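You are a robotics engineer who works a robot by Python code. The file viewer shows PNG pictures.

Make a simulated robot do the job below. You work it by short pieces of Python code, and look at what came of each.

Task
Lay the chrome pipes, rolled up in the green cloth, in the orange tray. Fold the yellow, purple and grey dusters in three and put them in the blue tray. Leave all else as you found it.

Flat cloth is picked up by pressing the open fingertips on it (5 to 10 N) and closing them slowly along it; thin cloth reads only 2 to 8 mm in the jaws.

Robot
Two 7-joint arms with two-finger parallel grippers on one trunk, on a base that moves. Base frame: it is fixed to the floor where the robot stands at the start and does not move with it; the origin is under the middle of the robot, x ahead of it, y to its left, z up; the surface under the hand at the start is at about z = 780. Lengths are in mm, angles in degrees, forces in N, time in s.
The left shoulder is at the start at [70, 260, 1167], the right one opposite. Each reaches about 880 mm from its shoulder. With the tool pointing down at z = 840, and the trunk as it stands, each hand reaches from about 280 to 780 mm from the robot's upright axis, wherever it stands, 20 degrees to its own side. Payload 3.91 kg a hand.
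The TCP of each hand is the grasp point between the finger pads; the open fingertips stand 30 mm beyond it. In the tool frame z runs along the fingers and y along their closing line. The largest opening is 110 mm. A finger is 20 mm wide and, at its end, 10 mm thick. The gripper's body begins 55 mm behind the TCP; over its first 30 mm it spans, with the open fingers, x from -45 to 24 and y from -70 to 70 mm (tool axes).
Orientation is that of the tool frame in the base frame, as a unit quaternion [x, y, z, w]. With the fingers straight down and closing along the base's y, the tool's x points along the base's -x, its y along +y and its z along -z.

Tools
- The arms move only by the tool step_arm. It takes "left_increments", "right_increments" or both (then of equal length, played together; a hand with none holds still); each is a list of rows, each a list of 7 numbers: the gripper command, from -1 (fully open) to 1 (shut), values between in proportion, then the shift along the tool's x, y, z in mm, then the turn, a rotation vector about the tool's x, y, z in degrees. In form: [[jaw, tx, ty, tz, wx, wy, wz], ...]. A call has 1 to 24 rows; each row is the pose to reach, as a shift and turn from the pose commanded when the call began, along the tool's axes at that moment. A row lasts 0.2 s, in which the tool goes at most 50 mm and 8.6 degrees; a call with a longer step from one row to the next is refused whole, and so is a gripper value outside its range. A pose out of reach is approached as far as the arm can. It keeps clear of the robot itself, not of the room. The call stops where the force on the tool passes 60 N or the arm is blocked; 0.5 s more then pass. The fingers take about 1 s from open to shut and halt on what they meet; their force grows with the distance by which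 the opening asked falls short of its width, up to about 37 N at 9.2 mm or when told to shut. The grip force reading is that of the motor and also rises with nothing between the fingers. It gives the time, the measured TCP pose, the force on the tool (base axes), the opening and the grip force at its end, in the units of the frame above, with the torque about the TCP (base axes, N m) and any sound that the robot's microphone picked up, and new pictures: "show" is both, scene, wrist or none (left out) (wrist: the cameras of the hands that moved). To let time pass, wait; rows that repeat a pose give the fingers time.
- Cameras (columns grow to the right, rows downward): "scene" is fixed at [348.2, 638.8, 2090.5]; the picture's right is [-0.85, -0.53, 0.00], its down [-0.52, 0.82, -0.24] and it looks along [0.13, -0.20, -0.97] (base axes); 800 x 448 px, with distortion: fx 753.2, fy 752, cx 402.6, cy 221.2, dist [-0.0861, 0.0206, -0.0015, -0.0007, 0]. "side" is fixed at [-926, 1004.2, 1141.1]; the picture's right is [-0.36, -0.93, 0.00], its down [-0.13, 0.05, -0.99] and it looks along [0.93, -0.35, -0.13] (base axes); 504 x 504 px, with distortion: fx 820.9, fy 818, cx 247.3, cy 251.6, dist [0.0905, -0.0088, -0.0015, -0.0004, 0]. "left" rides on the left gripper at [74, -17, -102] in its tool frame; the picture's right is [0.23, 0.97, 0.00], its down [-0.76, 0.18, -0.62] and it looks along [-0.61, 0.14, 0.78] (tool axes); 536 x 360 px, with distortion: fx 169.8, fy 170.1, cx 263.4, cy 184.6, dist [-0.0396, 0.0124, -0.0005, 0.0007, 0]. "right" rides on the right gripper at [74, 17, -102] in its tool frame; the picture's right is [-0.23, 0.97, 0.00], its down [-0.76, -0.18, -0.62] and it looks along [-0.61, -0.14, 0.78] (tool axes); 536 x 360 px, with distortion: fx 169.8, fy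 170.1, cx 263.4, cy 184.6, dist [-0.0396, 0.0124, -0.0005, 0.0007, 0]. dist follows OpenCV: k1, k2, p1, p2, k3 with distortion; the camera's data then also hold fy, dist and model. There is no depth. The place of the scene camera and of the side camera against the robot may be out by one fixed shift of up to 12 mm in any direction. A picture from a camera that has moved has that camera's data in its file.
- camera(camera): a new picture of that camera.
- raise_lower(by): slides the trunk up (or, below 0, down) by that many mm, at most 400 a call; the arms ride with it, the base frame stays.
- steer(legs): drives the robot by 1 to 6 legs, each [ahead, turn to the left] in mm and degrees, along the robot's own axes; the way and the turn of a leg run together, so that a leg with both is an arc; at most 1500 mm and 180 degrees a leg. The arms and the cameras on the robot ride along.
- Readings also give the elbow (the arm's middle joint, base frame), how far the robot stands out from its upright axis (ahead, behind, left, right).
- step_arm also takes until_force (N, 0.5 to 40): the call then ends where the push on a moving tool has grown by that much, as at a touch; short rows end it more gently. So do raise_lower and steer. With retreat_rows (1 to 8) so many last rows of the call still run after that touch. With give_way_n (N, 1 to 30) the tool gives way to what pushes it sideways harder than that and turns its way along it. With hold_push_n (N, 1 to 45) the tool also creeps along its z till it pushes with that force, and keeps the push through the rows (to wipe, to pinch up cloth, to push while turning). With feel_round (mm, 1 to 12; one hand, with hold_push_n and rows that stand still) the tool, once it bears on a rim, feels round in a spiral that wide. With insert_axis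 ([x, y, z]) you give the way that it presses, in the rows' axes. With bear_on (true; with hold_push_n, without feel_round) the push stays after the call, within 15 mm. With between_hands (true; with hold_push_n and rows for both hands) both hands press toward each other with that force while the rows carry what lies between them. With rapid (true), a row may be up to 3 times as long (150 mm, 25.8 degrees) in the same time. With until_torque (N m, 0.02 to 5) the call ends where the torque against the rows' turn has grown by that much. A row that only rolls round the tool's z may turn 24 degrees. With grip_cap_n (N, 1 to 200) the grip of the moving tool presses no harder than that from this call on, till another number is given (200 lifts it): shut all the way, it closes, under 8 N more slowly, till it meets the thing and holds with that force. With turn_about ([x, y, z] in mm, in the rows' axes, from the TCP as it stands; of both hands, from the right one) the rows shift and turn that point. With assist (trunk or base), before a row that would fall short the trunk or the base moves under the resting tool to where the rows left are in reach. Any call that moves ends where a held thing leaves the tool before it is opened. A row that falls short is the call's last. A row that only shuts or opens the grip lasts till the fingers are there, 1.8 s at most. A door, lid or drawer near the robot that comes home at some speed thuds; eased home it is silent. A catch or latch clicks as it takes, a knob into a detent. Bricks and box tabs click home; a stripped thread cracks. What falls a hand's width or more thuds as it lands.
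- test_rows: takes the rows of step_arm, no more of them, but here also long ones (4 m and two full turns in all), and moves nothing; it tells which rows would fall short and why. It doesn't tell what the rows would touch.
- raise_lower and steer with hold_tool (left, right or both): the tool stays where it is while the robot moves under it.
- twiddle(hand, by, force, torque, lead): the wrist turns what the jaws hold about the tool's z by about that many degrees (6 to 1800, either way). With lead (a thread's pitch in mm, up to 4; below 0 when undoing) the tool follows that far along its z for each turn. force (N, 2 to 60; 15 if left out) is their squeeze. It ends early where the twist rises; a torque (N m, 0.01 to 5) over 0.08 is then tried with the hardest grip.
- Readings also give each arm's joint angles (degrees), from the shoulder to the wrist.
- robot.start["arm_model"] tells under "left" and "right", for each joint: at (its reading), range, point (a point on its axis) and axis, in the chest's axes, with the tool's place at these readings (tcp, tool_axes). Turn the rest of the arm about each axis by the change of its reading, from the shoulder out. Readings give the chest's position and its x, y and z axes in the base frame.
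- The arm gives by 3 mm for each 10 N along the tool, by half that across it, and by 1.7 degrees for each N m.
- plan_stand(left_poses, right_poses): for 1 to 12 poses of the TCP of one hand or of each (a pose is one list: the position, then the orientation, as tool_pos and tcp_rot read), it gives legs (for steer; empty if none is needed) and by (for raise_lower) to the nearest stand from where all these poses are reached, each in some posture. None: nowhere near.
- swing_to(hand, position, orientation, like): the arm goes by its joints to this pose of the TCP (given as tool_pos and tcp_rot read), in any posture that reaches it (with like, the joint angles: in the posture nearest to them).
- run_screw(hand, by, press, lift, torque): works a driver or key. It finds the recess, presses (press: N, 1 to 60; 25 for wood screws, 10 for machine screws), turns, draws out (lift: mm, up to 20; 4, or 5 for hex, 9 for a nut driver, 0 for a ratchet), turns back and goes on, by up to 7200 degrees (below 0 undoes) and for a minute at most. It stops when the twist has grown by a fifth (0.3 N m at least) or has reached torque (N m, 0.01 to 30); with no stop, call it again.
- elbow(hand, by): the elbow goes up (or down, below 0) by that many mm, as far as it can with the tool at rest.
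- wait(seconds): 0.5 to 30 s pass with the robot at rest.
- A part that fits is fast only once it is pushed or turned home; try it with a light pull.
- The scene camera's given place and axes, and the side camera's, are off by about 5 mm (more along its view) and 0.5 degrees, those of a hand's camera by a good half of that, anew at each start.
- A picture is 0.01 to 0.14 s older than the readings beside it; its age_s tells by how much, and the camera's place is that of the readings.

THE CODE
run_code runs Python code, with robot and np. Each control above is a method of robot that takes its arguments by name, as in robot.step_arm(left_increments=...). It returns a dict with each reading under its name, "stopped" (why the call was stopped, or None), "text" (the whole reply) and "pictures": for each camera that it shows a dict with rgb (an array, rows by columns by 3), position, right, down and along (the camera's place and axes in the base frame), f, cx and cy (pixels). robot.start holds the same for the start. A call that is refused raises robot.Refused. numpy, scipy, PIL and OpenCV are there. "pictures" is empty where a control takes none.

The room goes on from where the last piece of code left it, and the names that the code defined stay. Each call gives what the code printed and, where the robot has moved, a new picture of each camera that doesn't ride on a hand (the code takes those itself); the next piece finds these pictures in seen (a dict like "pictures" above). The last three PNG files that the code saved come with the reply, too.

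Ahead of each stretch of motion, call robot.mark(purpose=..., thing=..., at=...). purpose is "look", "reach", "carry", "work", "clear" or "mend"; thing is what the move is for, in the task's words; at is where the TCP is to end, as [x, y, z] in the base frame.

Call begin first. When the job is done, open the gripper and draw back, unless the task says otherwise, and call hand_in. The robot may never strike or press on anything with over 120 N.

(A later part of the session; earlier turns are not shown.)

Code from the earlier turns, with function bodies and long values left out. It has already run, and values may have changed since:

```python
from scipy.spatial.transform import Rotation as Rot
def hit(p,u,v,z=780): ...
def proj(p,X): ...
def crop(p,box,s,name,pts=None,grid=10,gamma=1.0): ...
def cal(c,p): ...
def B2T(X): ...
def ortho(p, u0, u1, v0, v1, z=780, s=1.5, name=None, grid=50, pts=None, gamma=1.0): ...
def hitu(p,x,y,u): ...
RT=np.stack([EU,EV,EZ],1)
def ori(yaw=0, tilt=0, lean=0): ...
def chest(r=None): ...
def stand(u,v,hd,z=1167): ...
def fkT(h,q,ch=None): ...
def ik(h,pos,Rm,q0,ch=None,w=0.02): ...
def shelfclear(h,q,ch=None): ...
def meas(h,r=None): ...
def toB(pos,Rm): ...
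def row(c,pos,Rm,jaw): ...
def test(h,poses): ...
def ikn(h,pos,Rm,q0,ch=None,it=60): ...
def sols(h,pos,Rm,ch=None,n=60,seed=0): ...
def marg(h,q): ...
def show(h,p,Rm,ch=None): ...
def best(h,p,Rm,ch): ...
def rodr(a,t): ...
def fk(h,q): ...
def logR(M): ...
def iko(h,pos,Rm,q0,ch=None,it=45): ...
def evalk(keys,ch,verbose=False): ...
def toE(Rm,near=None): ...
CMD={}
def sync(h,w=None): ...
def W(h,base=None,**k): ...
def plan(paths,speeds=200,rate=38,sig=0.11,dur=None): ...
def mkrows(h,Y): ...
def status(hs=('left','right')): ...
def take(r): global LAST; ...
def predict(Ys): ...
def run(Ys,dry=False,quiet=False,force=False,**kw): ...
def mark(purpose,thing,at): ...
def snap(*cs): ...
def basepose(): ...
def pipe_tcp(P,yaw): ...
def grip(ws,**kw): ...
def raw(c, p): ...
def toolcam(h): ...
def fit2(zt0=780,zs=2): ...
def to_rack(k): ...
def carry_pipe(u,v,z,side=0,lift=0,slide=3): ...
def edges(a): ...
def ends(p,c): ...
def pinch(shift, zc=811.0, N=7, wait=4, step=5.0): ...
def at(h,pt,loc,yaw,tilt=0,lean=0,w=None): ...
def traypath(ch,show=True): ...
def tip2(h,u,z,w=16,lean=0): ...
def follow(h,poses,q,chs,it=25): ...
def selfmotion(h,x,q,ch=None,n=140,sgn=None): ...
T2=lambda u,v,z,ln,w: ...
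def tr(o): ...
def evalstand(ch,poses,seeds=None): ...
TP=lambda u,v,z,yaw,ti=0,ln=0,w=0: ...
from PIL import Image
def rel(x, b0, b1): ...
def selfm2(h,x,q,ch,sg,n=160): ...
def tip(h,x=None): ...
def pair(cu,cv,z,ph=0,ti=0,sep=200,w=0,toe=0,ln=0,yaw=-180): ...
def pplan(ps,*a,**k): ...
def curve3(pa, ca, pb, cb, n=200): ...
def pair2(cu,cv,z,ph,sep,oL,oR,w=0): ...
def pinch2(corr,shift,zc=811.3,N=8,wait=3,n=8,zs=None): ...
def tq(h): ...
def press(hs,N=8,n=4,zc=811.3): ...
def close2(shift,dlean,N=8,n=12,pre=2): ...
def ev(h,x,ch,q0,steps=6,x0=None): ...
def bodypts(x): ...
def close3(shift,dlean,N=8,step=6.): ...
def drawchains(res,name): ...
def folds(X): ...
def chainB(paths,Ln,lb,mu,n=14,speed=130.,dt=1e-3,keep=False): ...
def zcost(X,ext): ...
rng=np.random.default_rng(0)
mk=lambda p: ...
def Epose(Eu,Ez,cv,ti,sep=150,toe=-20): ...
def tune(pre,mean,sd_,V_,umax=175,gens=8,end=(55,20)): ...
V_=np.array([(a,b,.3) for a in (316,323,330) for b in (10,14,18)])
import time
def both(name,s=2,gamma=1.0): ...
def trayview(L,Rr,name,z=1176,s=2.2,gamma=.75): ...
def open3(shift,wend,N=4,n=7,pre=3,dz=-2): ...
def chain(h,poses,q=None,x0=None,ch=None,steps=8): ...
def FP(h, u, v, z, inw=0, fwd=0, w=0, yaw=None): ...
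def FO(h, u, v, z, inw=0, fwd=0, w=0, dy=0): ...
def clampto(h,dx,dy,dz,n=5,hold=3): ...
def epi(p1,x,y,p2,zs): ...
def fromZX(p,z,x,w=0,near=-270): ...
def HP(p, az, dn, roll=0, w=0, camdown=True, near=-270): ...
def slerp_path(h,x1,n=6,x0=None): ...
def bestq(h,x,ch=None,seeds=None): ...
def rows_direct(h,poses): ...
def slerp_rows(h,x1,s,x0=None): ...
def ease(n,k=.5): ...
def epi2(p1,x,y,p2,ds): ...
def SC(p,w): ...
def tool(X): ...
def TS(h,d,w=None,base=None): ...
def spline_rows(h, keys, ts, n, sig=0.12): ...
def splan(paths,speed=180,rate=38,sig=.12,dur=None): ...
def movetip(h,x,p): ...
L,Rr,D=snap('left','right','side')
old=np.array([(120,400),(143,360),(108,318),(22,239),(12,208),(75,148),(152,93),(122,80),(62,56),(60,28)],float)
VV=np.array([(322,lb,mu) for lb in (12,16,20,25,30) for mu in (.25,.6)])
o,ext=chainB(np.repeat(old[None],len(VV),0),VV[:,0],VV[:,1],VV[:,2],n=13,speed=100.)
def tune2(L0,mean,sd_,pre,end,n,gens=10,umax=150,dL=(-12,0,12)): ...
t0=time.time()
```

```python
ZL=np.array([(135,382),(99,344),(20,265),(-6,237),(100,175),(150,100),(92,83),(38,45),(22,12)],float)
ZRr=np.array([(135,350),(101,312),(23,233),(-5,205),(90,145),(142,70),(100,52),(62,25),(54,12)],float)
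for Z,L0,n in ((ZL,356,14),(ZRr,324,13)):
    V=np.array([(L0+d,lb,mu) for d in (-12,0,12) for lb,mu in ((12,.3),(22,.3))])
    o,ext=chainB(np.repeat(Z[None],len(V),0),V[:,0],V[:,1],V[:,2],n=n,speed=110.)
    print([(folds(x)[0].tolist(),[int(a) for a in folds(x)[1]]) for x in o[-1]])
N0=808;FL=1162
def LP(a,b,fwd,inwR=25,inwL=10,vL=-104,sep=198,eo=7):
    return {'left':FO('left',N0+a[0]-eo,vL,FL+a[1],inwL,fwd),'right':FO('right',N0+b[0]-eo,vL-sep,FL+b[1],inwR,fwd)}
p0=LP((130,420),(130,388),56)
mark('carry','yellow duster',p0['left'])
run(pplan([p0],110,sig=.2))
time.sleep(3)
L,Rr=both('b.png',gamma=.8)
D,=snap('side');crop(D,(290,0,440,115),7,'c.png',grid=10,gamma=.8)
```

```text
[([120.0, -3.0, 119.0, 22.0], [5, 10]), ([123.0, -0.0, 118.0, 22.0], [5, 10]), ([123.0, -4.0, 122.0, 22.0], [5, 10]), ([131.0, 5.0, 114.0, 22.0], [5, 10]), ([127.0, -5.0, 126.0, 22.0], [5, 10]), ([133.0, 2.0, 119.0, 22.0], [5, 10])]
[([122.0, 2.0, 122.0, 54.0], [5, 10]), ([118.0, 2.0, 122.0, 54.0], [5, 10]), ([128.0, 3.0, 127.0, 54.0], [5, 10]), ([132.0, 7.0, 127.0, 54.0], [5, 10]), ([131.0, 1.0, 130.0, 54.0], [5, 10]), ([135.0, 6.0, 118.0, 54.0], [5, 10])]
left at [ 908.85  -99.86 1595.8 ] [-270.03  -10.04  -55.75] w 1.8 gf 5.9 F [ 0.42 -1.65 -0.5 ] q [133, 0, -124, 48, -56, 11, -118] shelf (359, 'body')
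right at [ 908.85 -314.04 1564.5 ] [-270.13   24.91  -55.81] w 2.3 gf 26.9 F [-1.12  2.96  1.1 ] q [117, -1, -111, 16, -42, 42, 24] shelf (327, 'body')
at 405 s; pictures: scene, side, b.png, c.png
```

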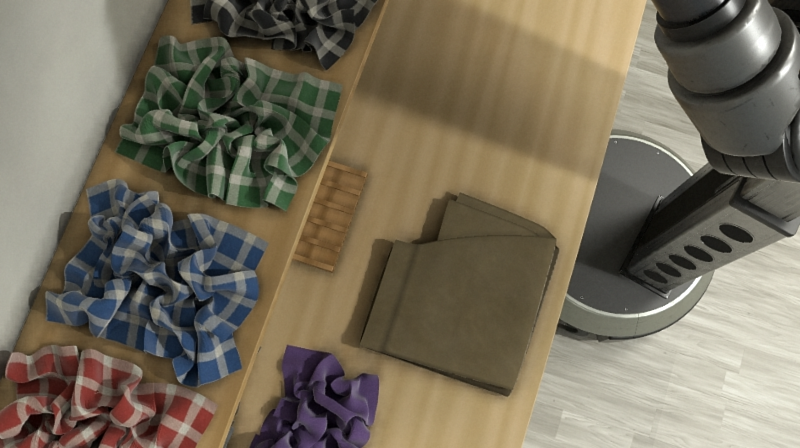

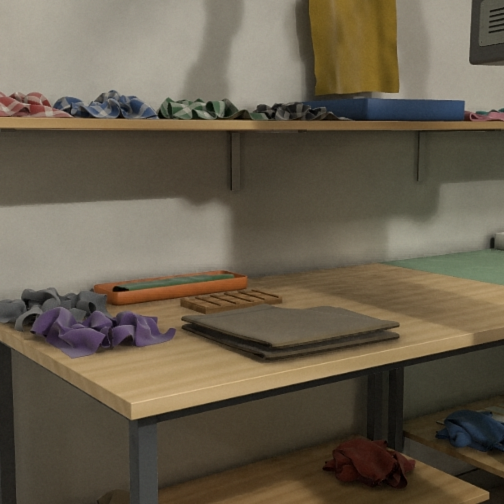

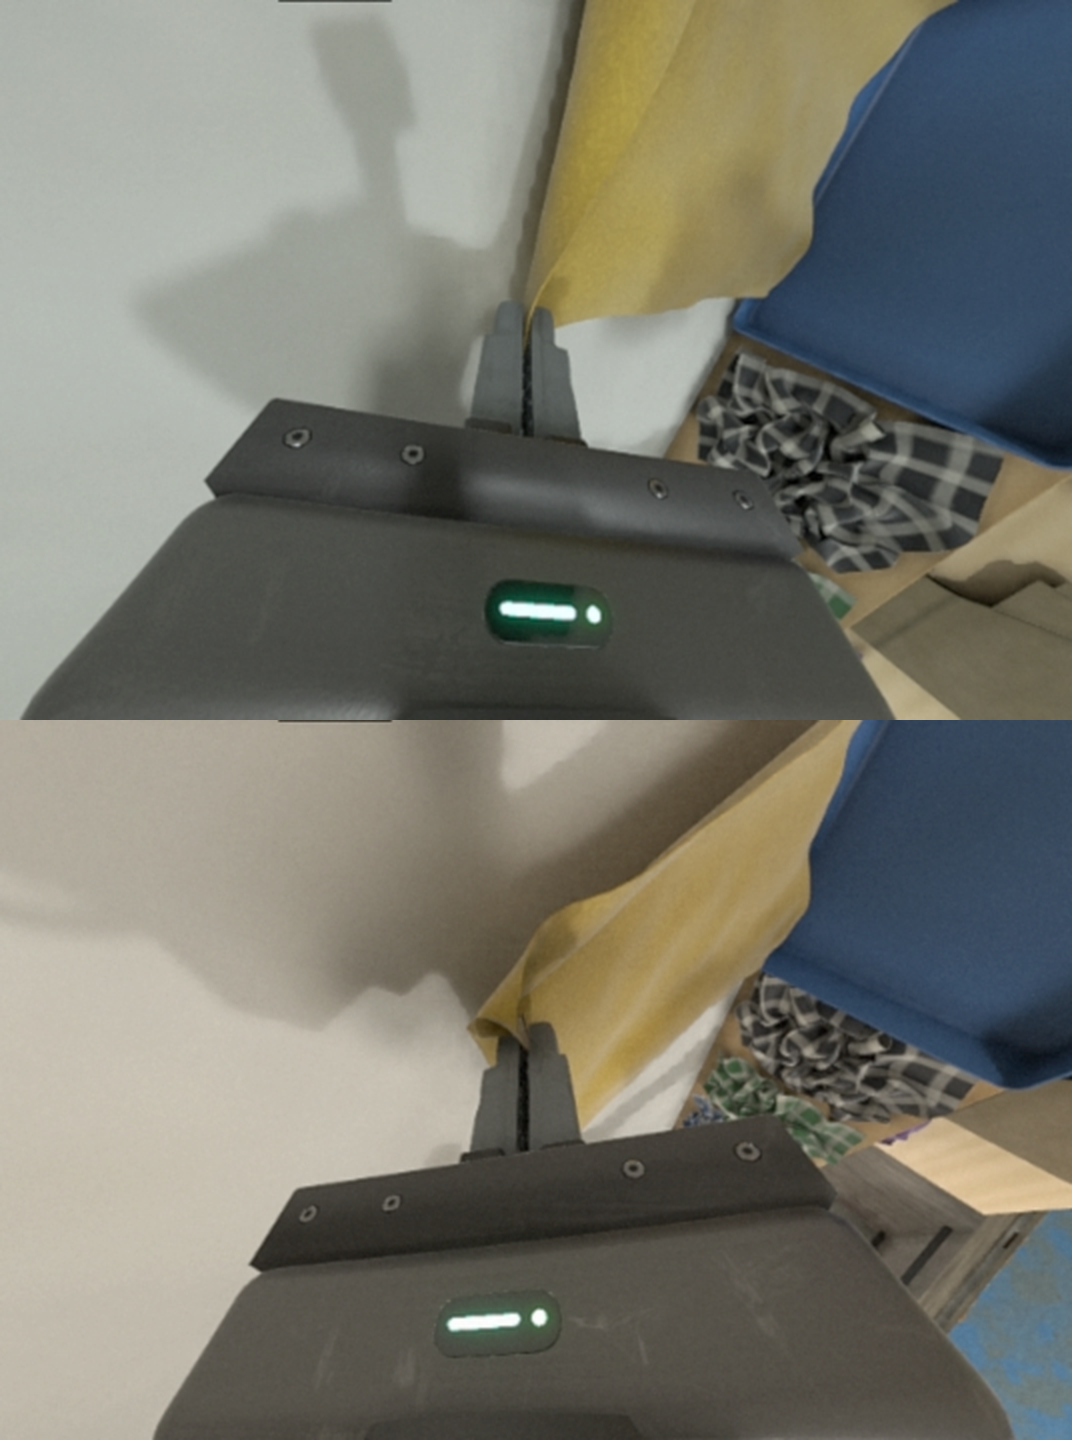

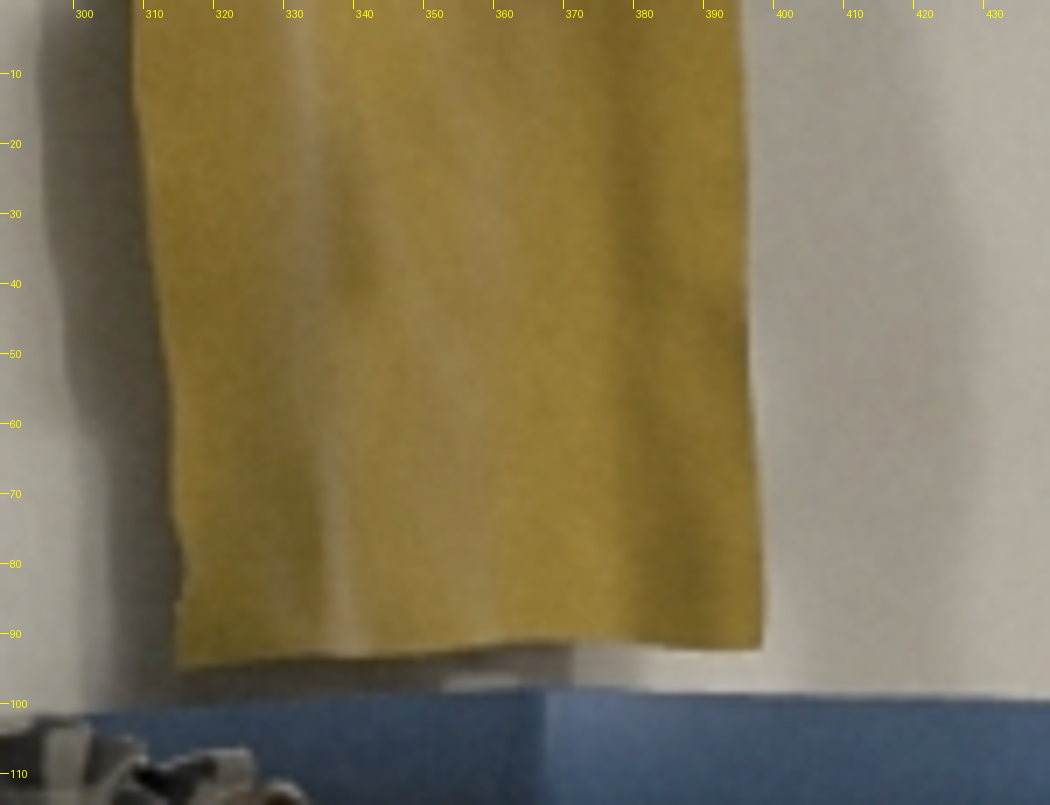

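```python
print('left corner',tr([(L,383,148.5),(D,315,94.5)]),tr([(Rr,388,108),(D,315,94.5)]))
for xy in [(315,94.5),(398.5,92),(360,92)]:
    print(xy,[(hitu(D,*xy,u).round().tolist(),proj(L,RT@hitu(D,*xy,u))[0].round().tolist()) for u in (910,930,950)])
for xy in [(383,148.5),(405,120),(407,100),(425,50),(462,8)]:
    print(xy,B2T(hit(L,*xy,1228)).round())
```

```text
left corner (array([ 945., -117., 1226.]), [3.6, 3.6]) (array([ 948., -125., 1226.]), [0.5, 0.5])
(315, 94.5) [([910.0, -93.0, 1224.0], [396.0, 164.0]), ([930.0, -110.0, 1225.0], [390.0, 153.0]), ([950.0, -126.0, 1226.0], [385.0, 143.0])]
(398.5, 92) [([910.0, -373.0, 1236.0], [531.0, -38.0]), ([930.0, -393.0, 1237.0], [523.0, -58.0]), ([950.0, -413.0, 1238.0], [516.0, -78.0])]
(360, 92) [([910.0, -239.0, 1233.0], [442.0, 88.0]), ([930.0, -257.0, 1234.0], [435.0, 75.0]), ([950.0, -276.0, 1235.0], [428.0, 62.0])]
(383, 148.5) [ 947. -115. 1228.]
(405, 120) [ 937. -179. 1228.]
(407, 100) [ 952. -214. 1228.]
(425, 50) [ 967. -296. 1228.]
(462, 8) [ 950. -347. 1228.]
at 405 s; pictures: none, as the robot has not moved
```

```python
kw=dict(vL=-101,sep=196)
ps=[LP((131,384),(131,343),55,eo=15,**kw),LP((99,343),(101,303),50,eo=14,**kw),LP((20,265),(23,224),40,eo=11,**kw)]
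mark('work','yellow duster',ps[-1]['left'])
run(pplan(ps,[70,90,100],sig=.1))
time.sleep(1)
L,Rr=both('b.png',gamma=.8)
def trayview(L,Rr,name,z=1165,s=2.2,gamma=.75):
    ortho(L,690,990,-410,-40,z=z,s=s,name='o1.png',gamma=gamma);a=Image.open('o1.png').copy();ortho(Rr,690,990,-410,-40,z=z,s=s,name='o1.png',gamma=gamma);b=Image.open('o1.png').copy()
    import os;os.remove('o1.png')
    im=Image.new('RGB',(a.width*2,a.height));im.paste(a,(0,0));im.paste(b,(a.width,0));im.save(name)
trayview(L,Rr,'a.png')
```

```text
left at [ 799.03  -96.55 1447.  ] [-270.14   -9.92  -40.15] w 1.8 gf 6.4 F [ 0.81 -2.98 -1.2 ] q [131, 11, -114, 87, -64, 2, -95] shelf (234, 'body')
right at [ 803.34 -308.72 1407.  ] [-270.26   25.1   -40.21] w 2.3 gf 27.1 F [-1.46  4.07  1.4 ] q [107, 25, -88, 74, -56, 9, 35] shelf (193, 'body')
at 408 s; pictures: scene, side, b.png, a.png
```

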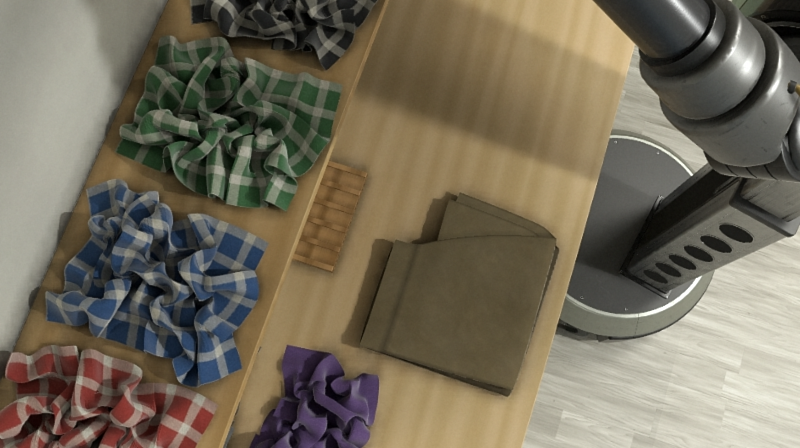

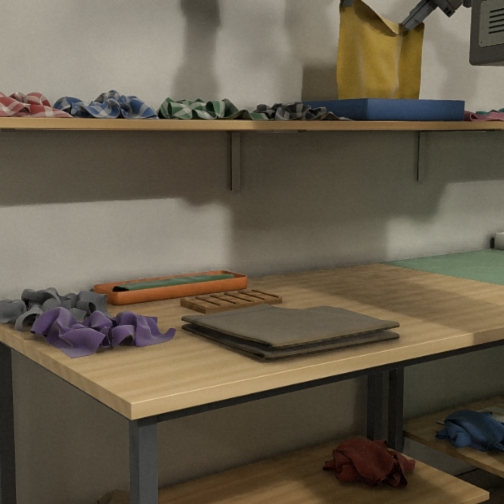

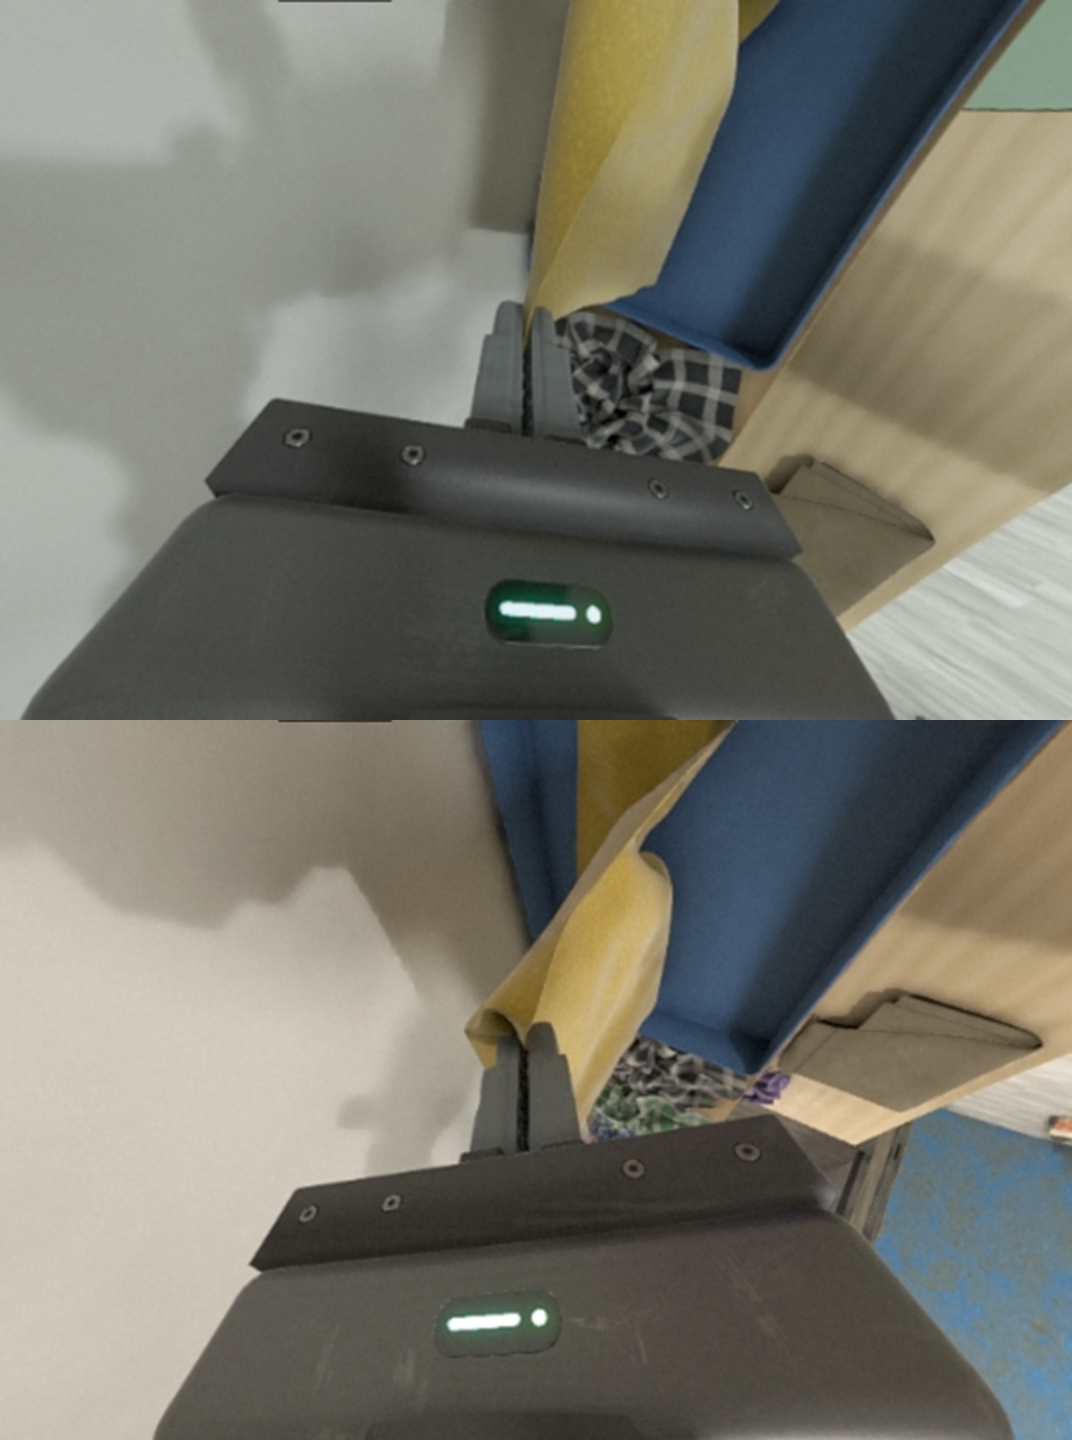

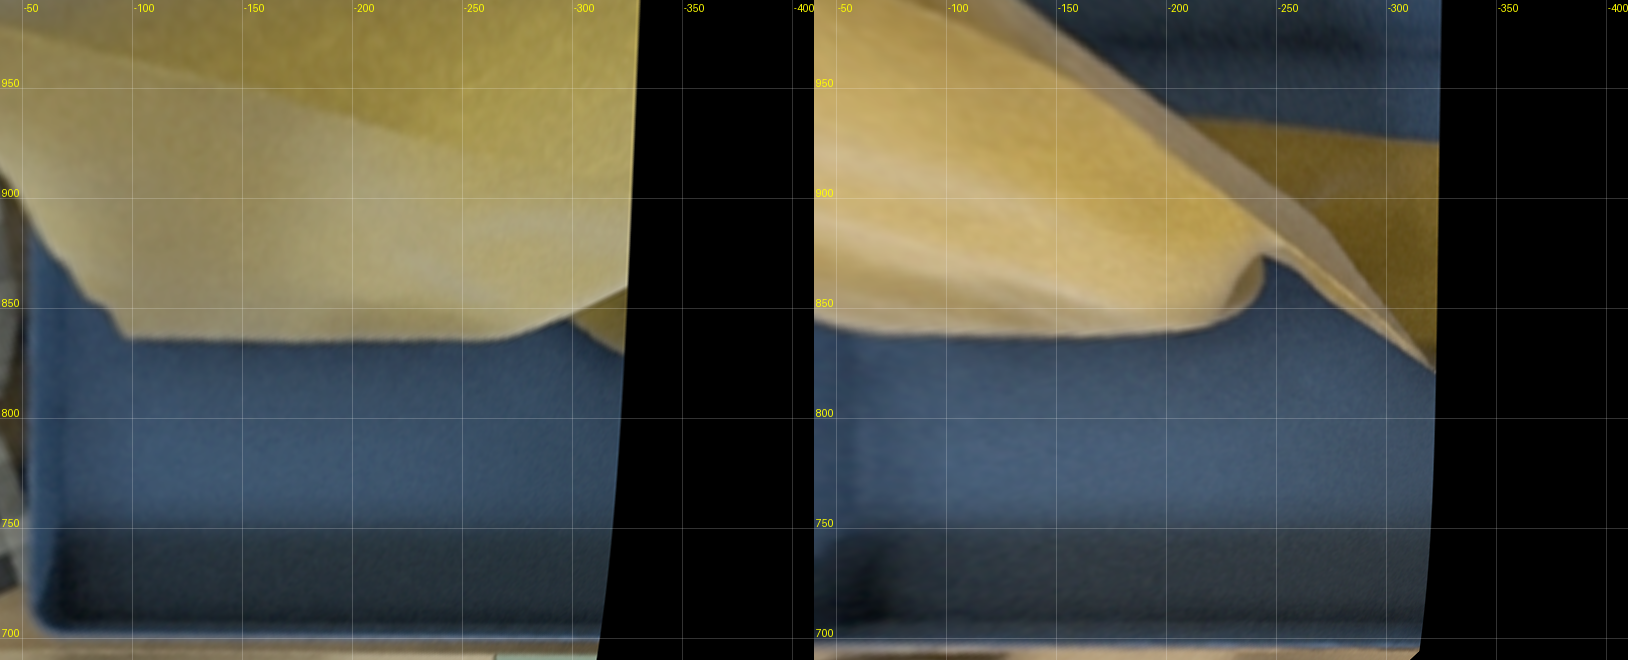

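```python
D,=snap('side');crop(D,(325,0,470,110),8,'c.png',grid=10,gamma=.8)
crop(Rr,(210,0,380,210),6,'b.png',grid=10,gamma=.9)
```

```text
at 408 s; pictures: c.png, b.png
```

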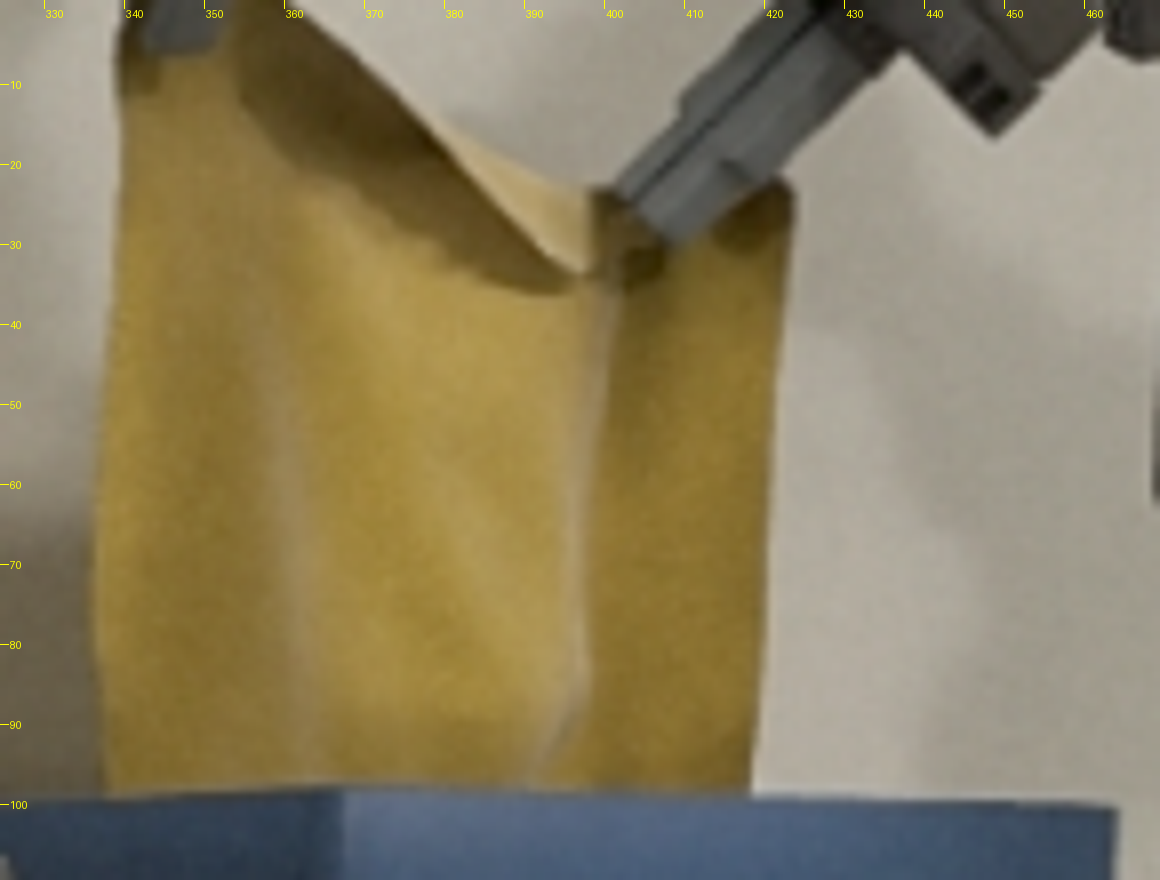

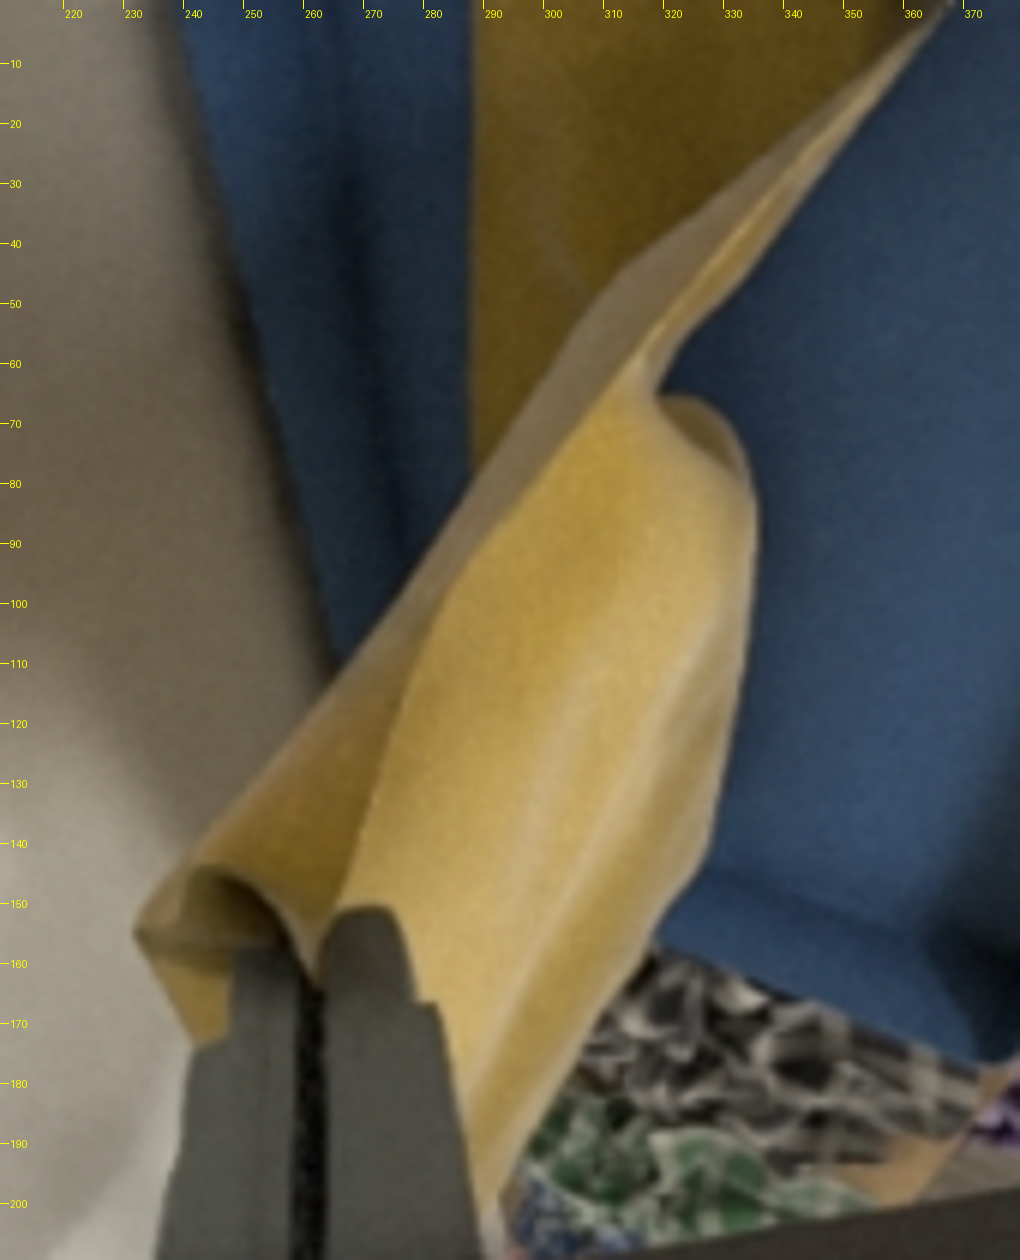

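```python
def rollrows(h,deg,n,d=(0,0,0),w=None):
    x0=CMD[h];R=ori(*x0[3:6]);out=[];near=x0[3]
    for s in ease(n,.5):
        Rn=R@Rot.from_euler('z',deg*s,degrees=True).as_matrix();e=toE(Rn,near);near=e[0]
        out.append(np.r_[x0[:3]+np.array(d)*s,e,x0[6] if w is None else w])
    return np.array(out)
Y=rollrows('right',-90,7);print(Y[-1],ori(*Y[-1][3:6]).round(2))
mark('mend','yellow duster',Y[-1])
run({'right':Y});print(tq('left'),tq('right'))
time.sleep(1)
L,Rr,D=snap('left','right','side');crop(D,(325,0,470,110),8,'c.png',grid=10,gamma=.8)
crop(Rr,(110,0,420,230),4,'b.png',grid=10,gamma=.9)
```

```text
[ 802.52 -309.68 1406.83 -163.31  -42.79  -18.89    0.  ] [[ 0.77  0.27  0.58]
 [ 0.   -0.91  0.42]
 [ 0.64 -0.32 -0.69]]
right at [ 803.58 -308.98 1406.1 ] [-163.67  -42.8   -19.11] w 2.3 gf 27.3 F [-0.78  0.6   0.9 ] q [116, 25, -108, 77, -40, 16, -44] shelf (197, 'body')
(array([ 0.01,  0.02, -0.01]), array([ 0.3,  0. , -0.3])) (array([-0.11,  0.04, -0.08]), array([-0.8,  0.6,  0.9]))
at 410 s; pictures: scene, side, c.png, b.png
```

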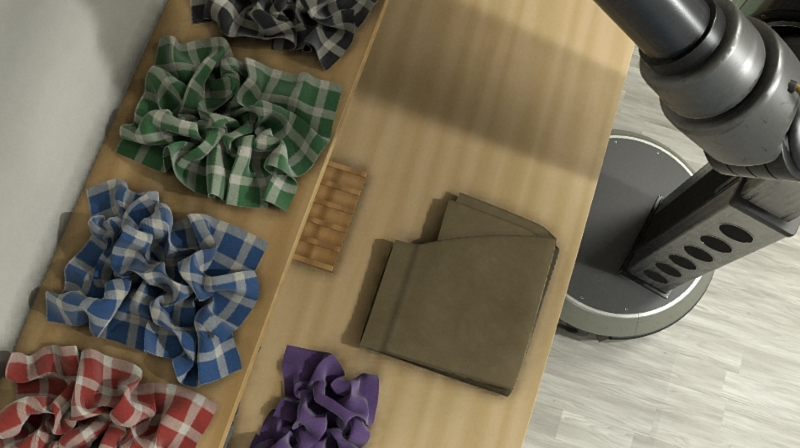

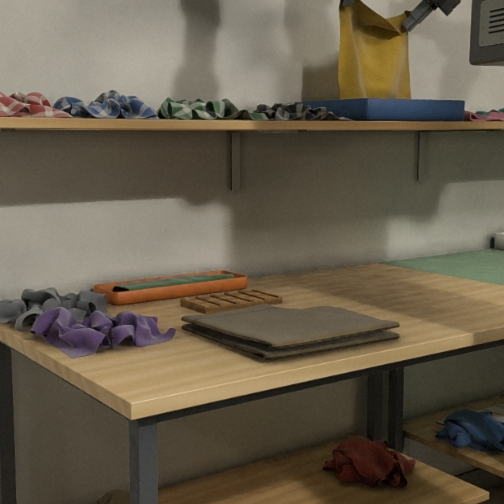

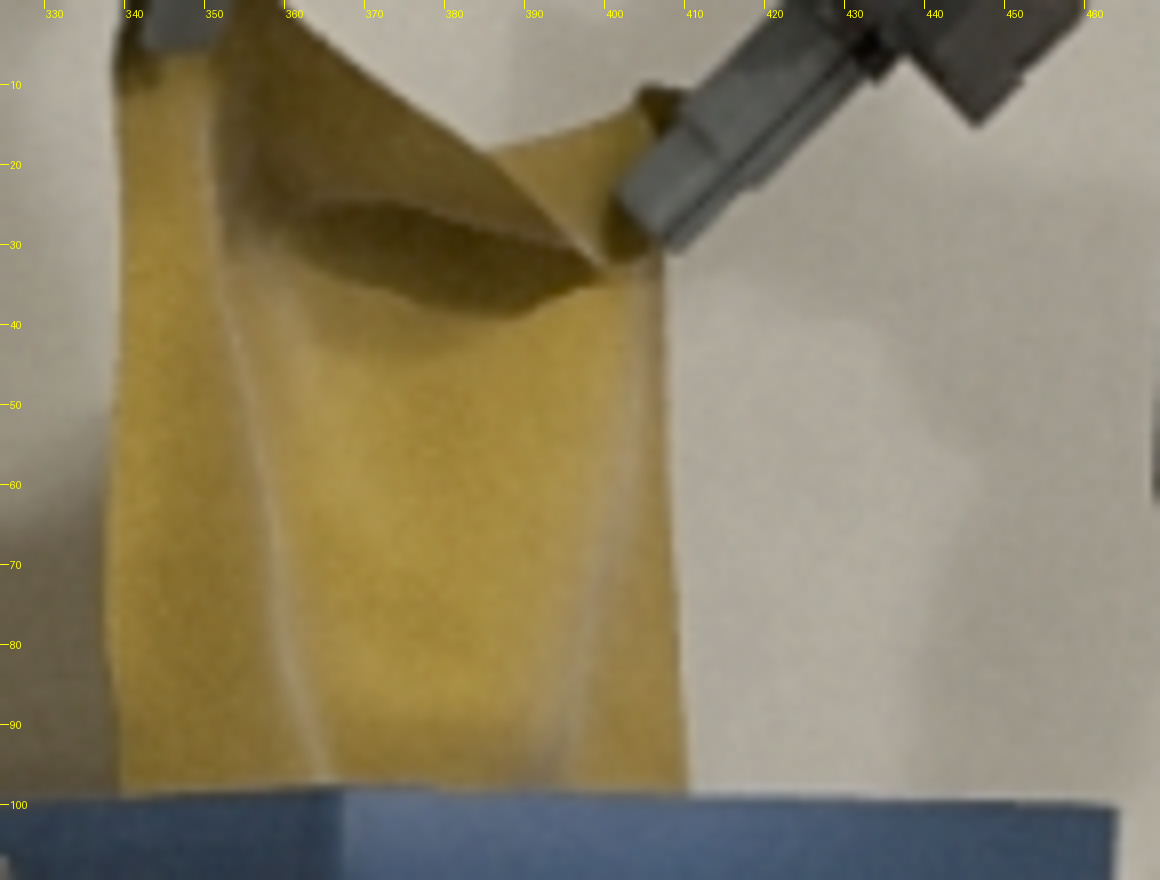

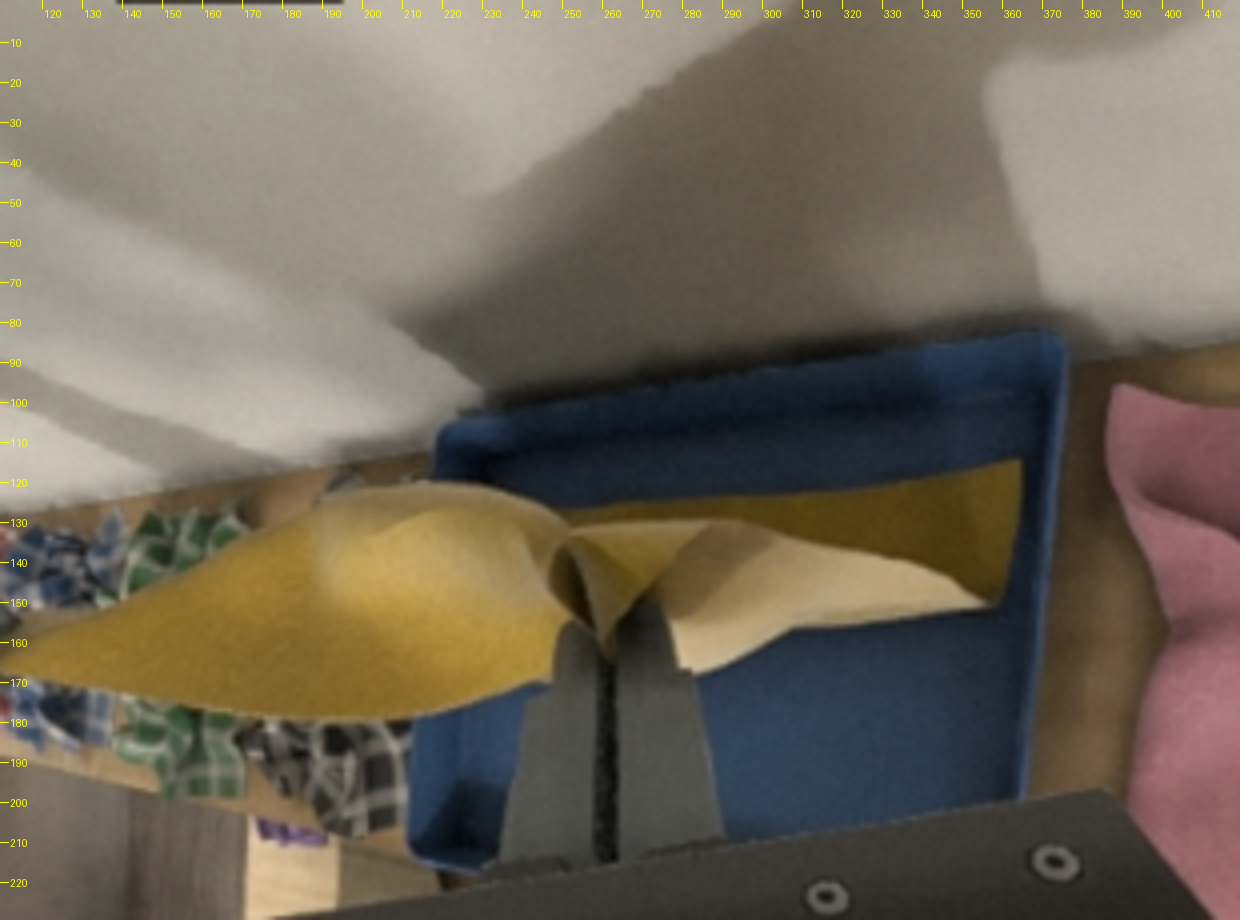

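```python
c=CMD['right'].copy();Y=np.array([W('right',c,dv=-5*i,dz=2*i) for i in range(1,9)])
mark('mend','yellow duster',Y[-1])
run({'right':Y},until_force=1.3);CMD['right'][6]=0;print(tq('left'),tq('right'),tip('left'),tip('right'),np.linalg.norm(tip('left')-tip('right')))
time.sleep(1)
L,Rr,D=snap('left','right','side');crop(D,(325,0,470,110),8,'c.png',grid=10,gamma=.8)
crop(Rr,(80,60,420,230),4,'b.png',grid=10,gamma=.9)
trayview(L,Rr,'a.png')
```

```text
STOPPED stopped in row 4 (right hand): the force on the tool changed by as much as was asked; the commanded pose now lies on the row's line, as far along as the tool got
right at [ 803.8  -320.16 1410.5 ] [-163.67  -42.8   -19.11] w 2.3 gf 26.8 F [-1.34  2.08  1.  ] q [117, 25, -109, 76, -41, 18, -46] shelf (202, 'body')
(array([-0.01,  0.02, -0.03]), array([ 0.5, -1.3, -0.8])) (array([-0.05, -0.01, -0.09]), array([-1.3,  2.1,  1. ])) [ 817. -101. 1427.] [ 821.34 -307.52 1389.7 ] 209.9026446445514
at 412 s; pictures: scene, side, c.png, b.png, a.png
```

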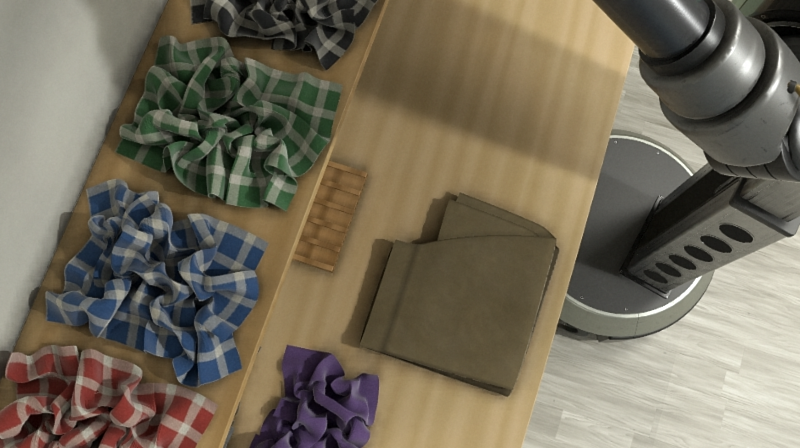

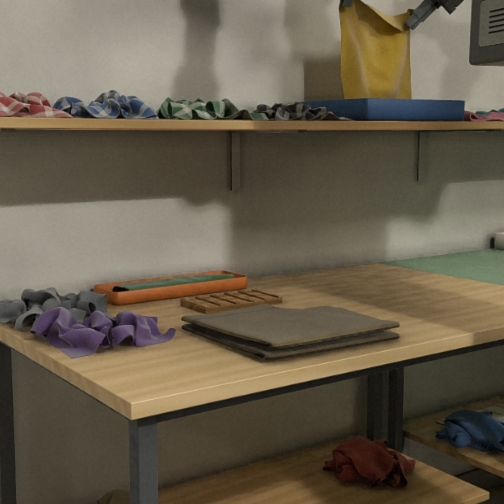

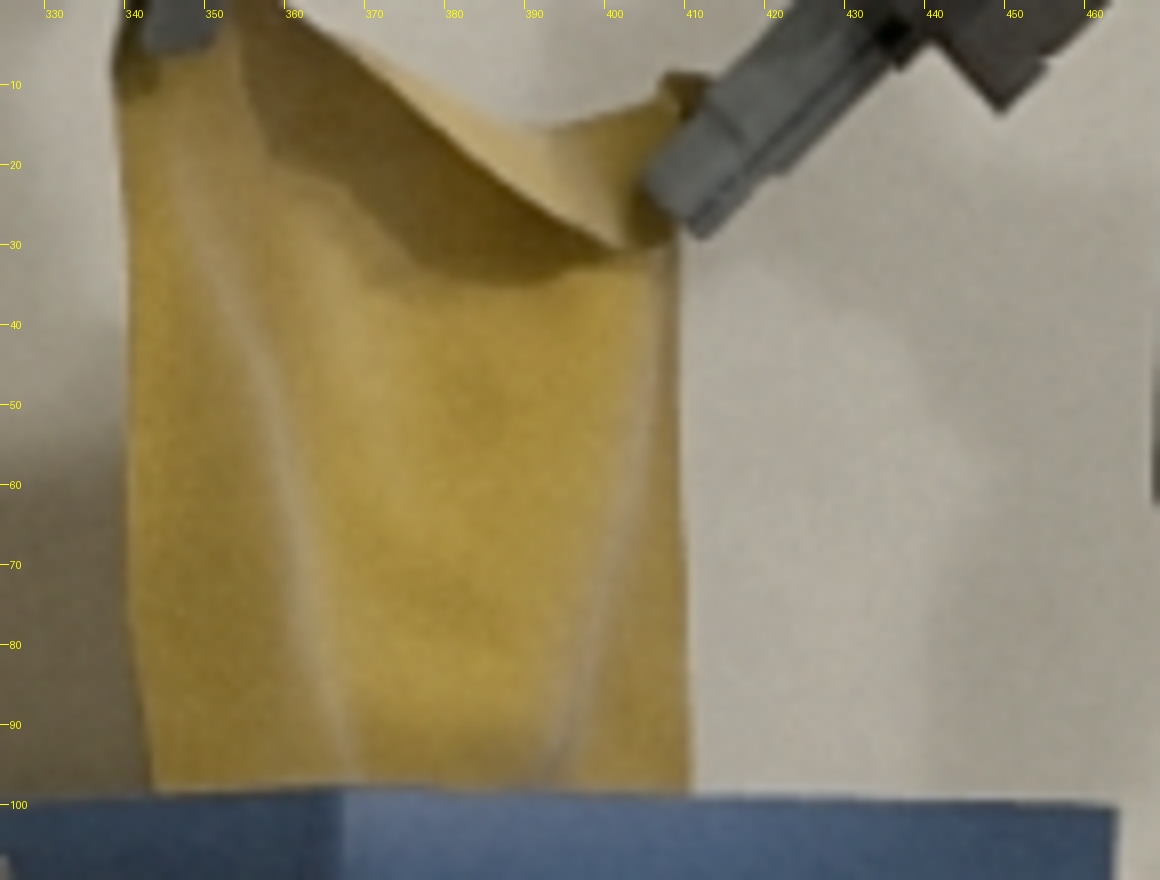

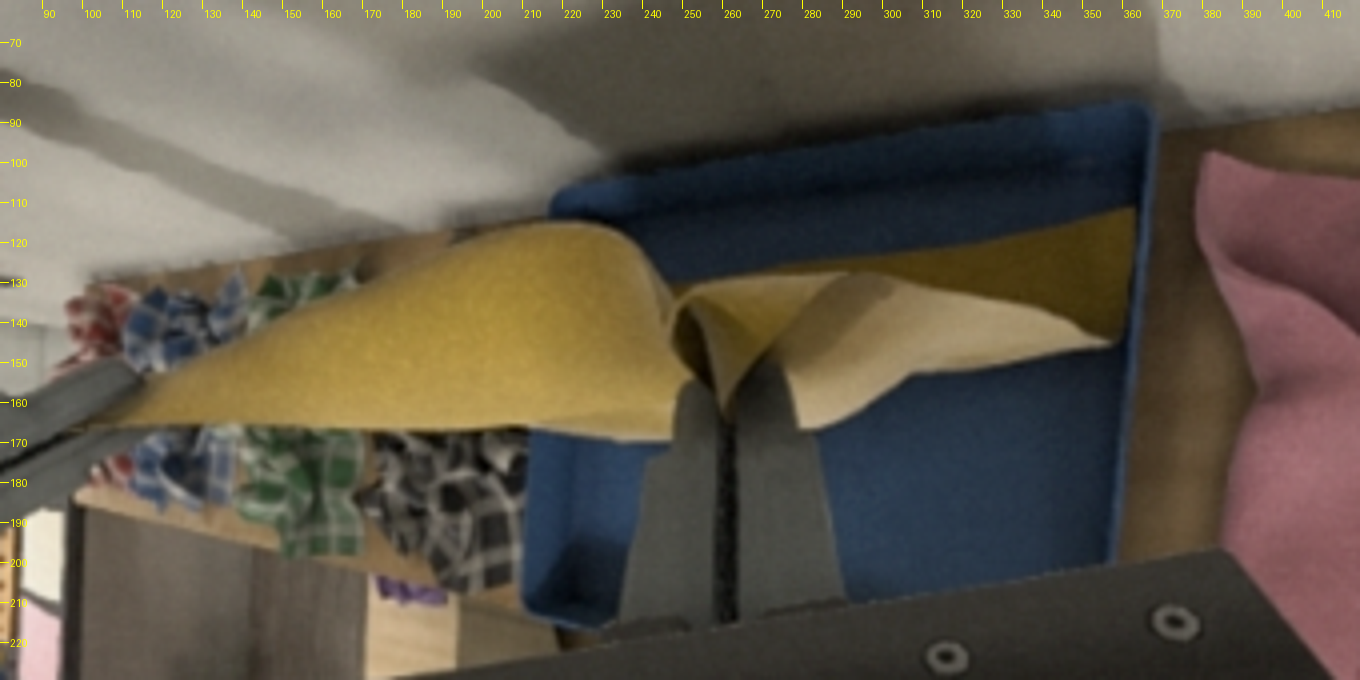

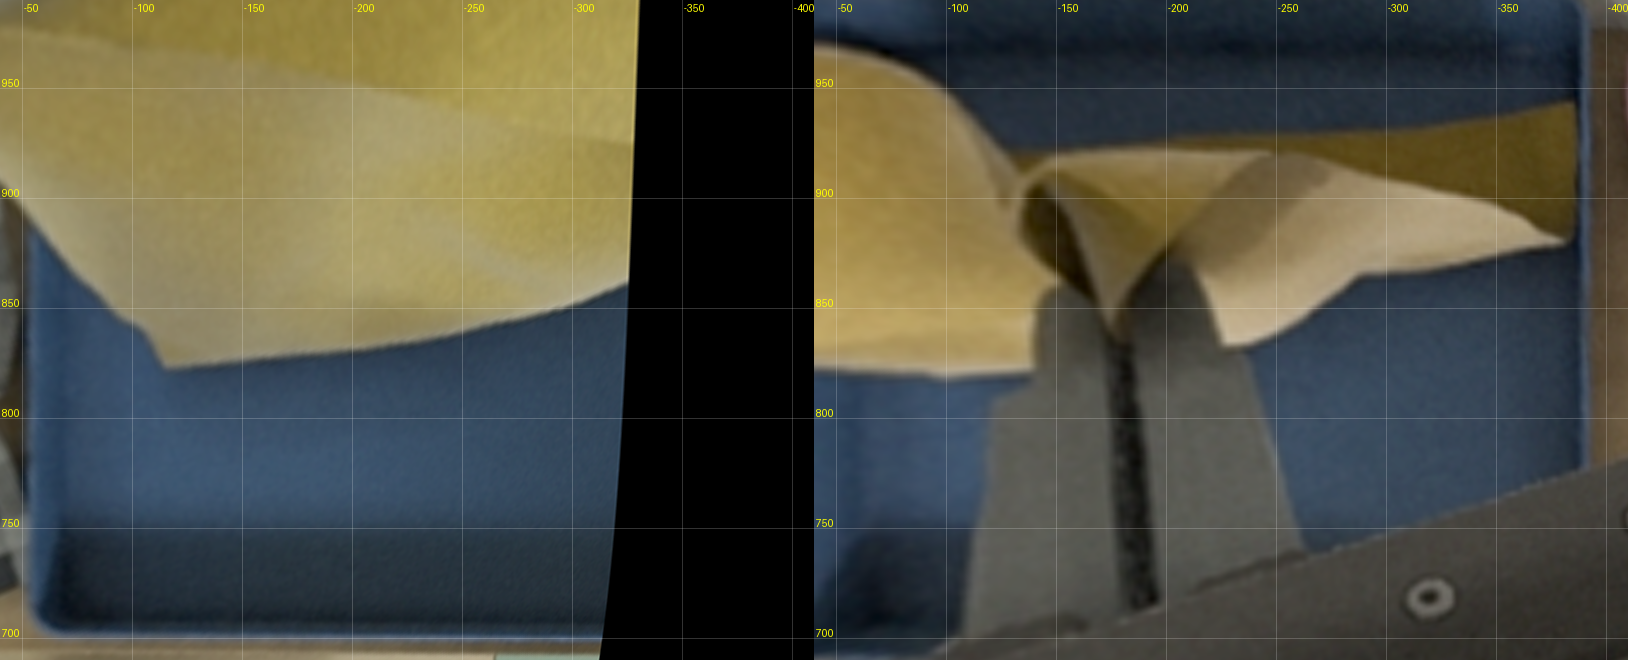

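```python
def ROL(x,deg):
    x=np.array(x,float);R=ori(*x[3:6])@Rot.from_euler('z',deg,degrees=True).as_matrix();x[3:6]=toE(R,x[3]+(45 if deg<0 else -45));return x
def LP(a,b,fwd,inwR=25,inwL=10,vL=-92,sep=199,eo=(14,20),roll=-45):
    return {'left':FO('left',N0+a[0]-eo[0],vL,FL+a[1],inwL,fwd),'right':ROL(FO('right',N0+b[0]-eo[1],vL-sep,FL+b[1],inwR,fwd),roll)}
ps=[LP((80,335),(82,293),48,vL=-96),LP((126,420),(126,378),55)]
Ys=splan({h:[p[h] for p in ps] for h in ('left','right')},110,38,sig=.15)
print([round(np.linalg.norm(tip('left',a)-tip('right',b))) for a,b in zip(Ys['left'],Ys['right'])])
mark('mend','yellow duster',ps[-1]['left'])
run(Ys)
time.sleep(3)
L,Rr=both('b.png',gamma=.8)
D,=snap('side');crop(D,(290,0,440,115),7,'c.png',grid=10,gamma=.8)
```

```text
[210, 209, 208, 206, 205, 204, 204, 203, 203, 203, 203, 203]
left at [ 898.37  -87.27 1596.1 ] [-270.44   -9.74  -54.72] w 1.8 gf 6.6 F [ 0.12  0.07 -0.4 ] q [134, 3, -121, 52, -58, 9, -118] shelf (361, 'body')
right at [ 891.22 -302.46 1556.3 ] [-193.97  -38.16  -48.64] w 2.3 gf 26.7 F [-0.68  1.41  0.4 ] q [118, 8, -102, 36, -45, 28, -19] shelf (317, 'body')
at 417 s; pictures: scene, side, b.png, c.png
```

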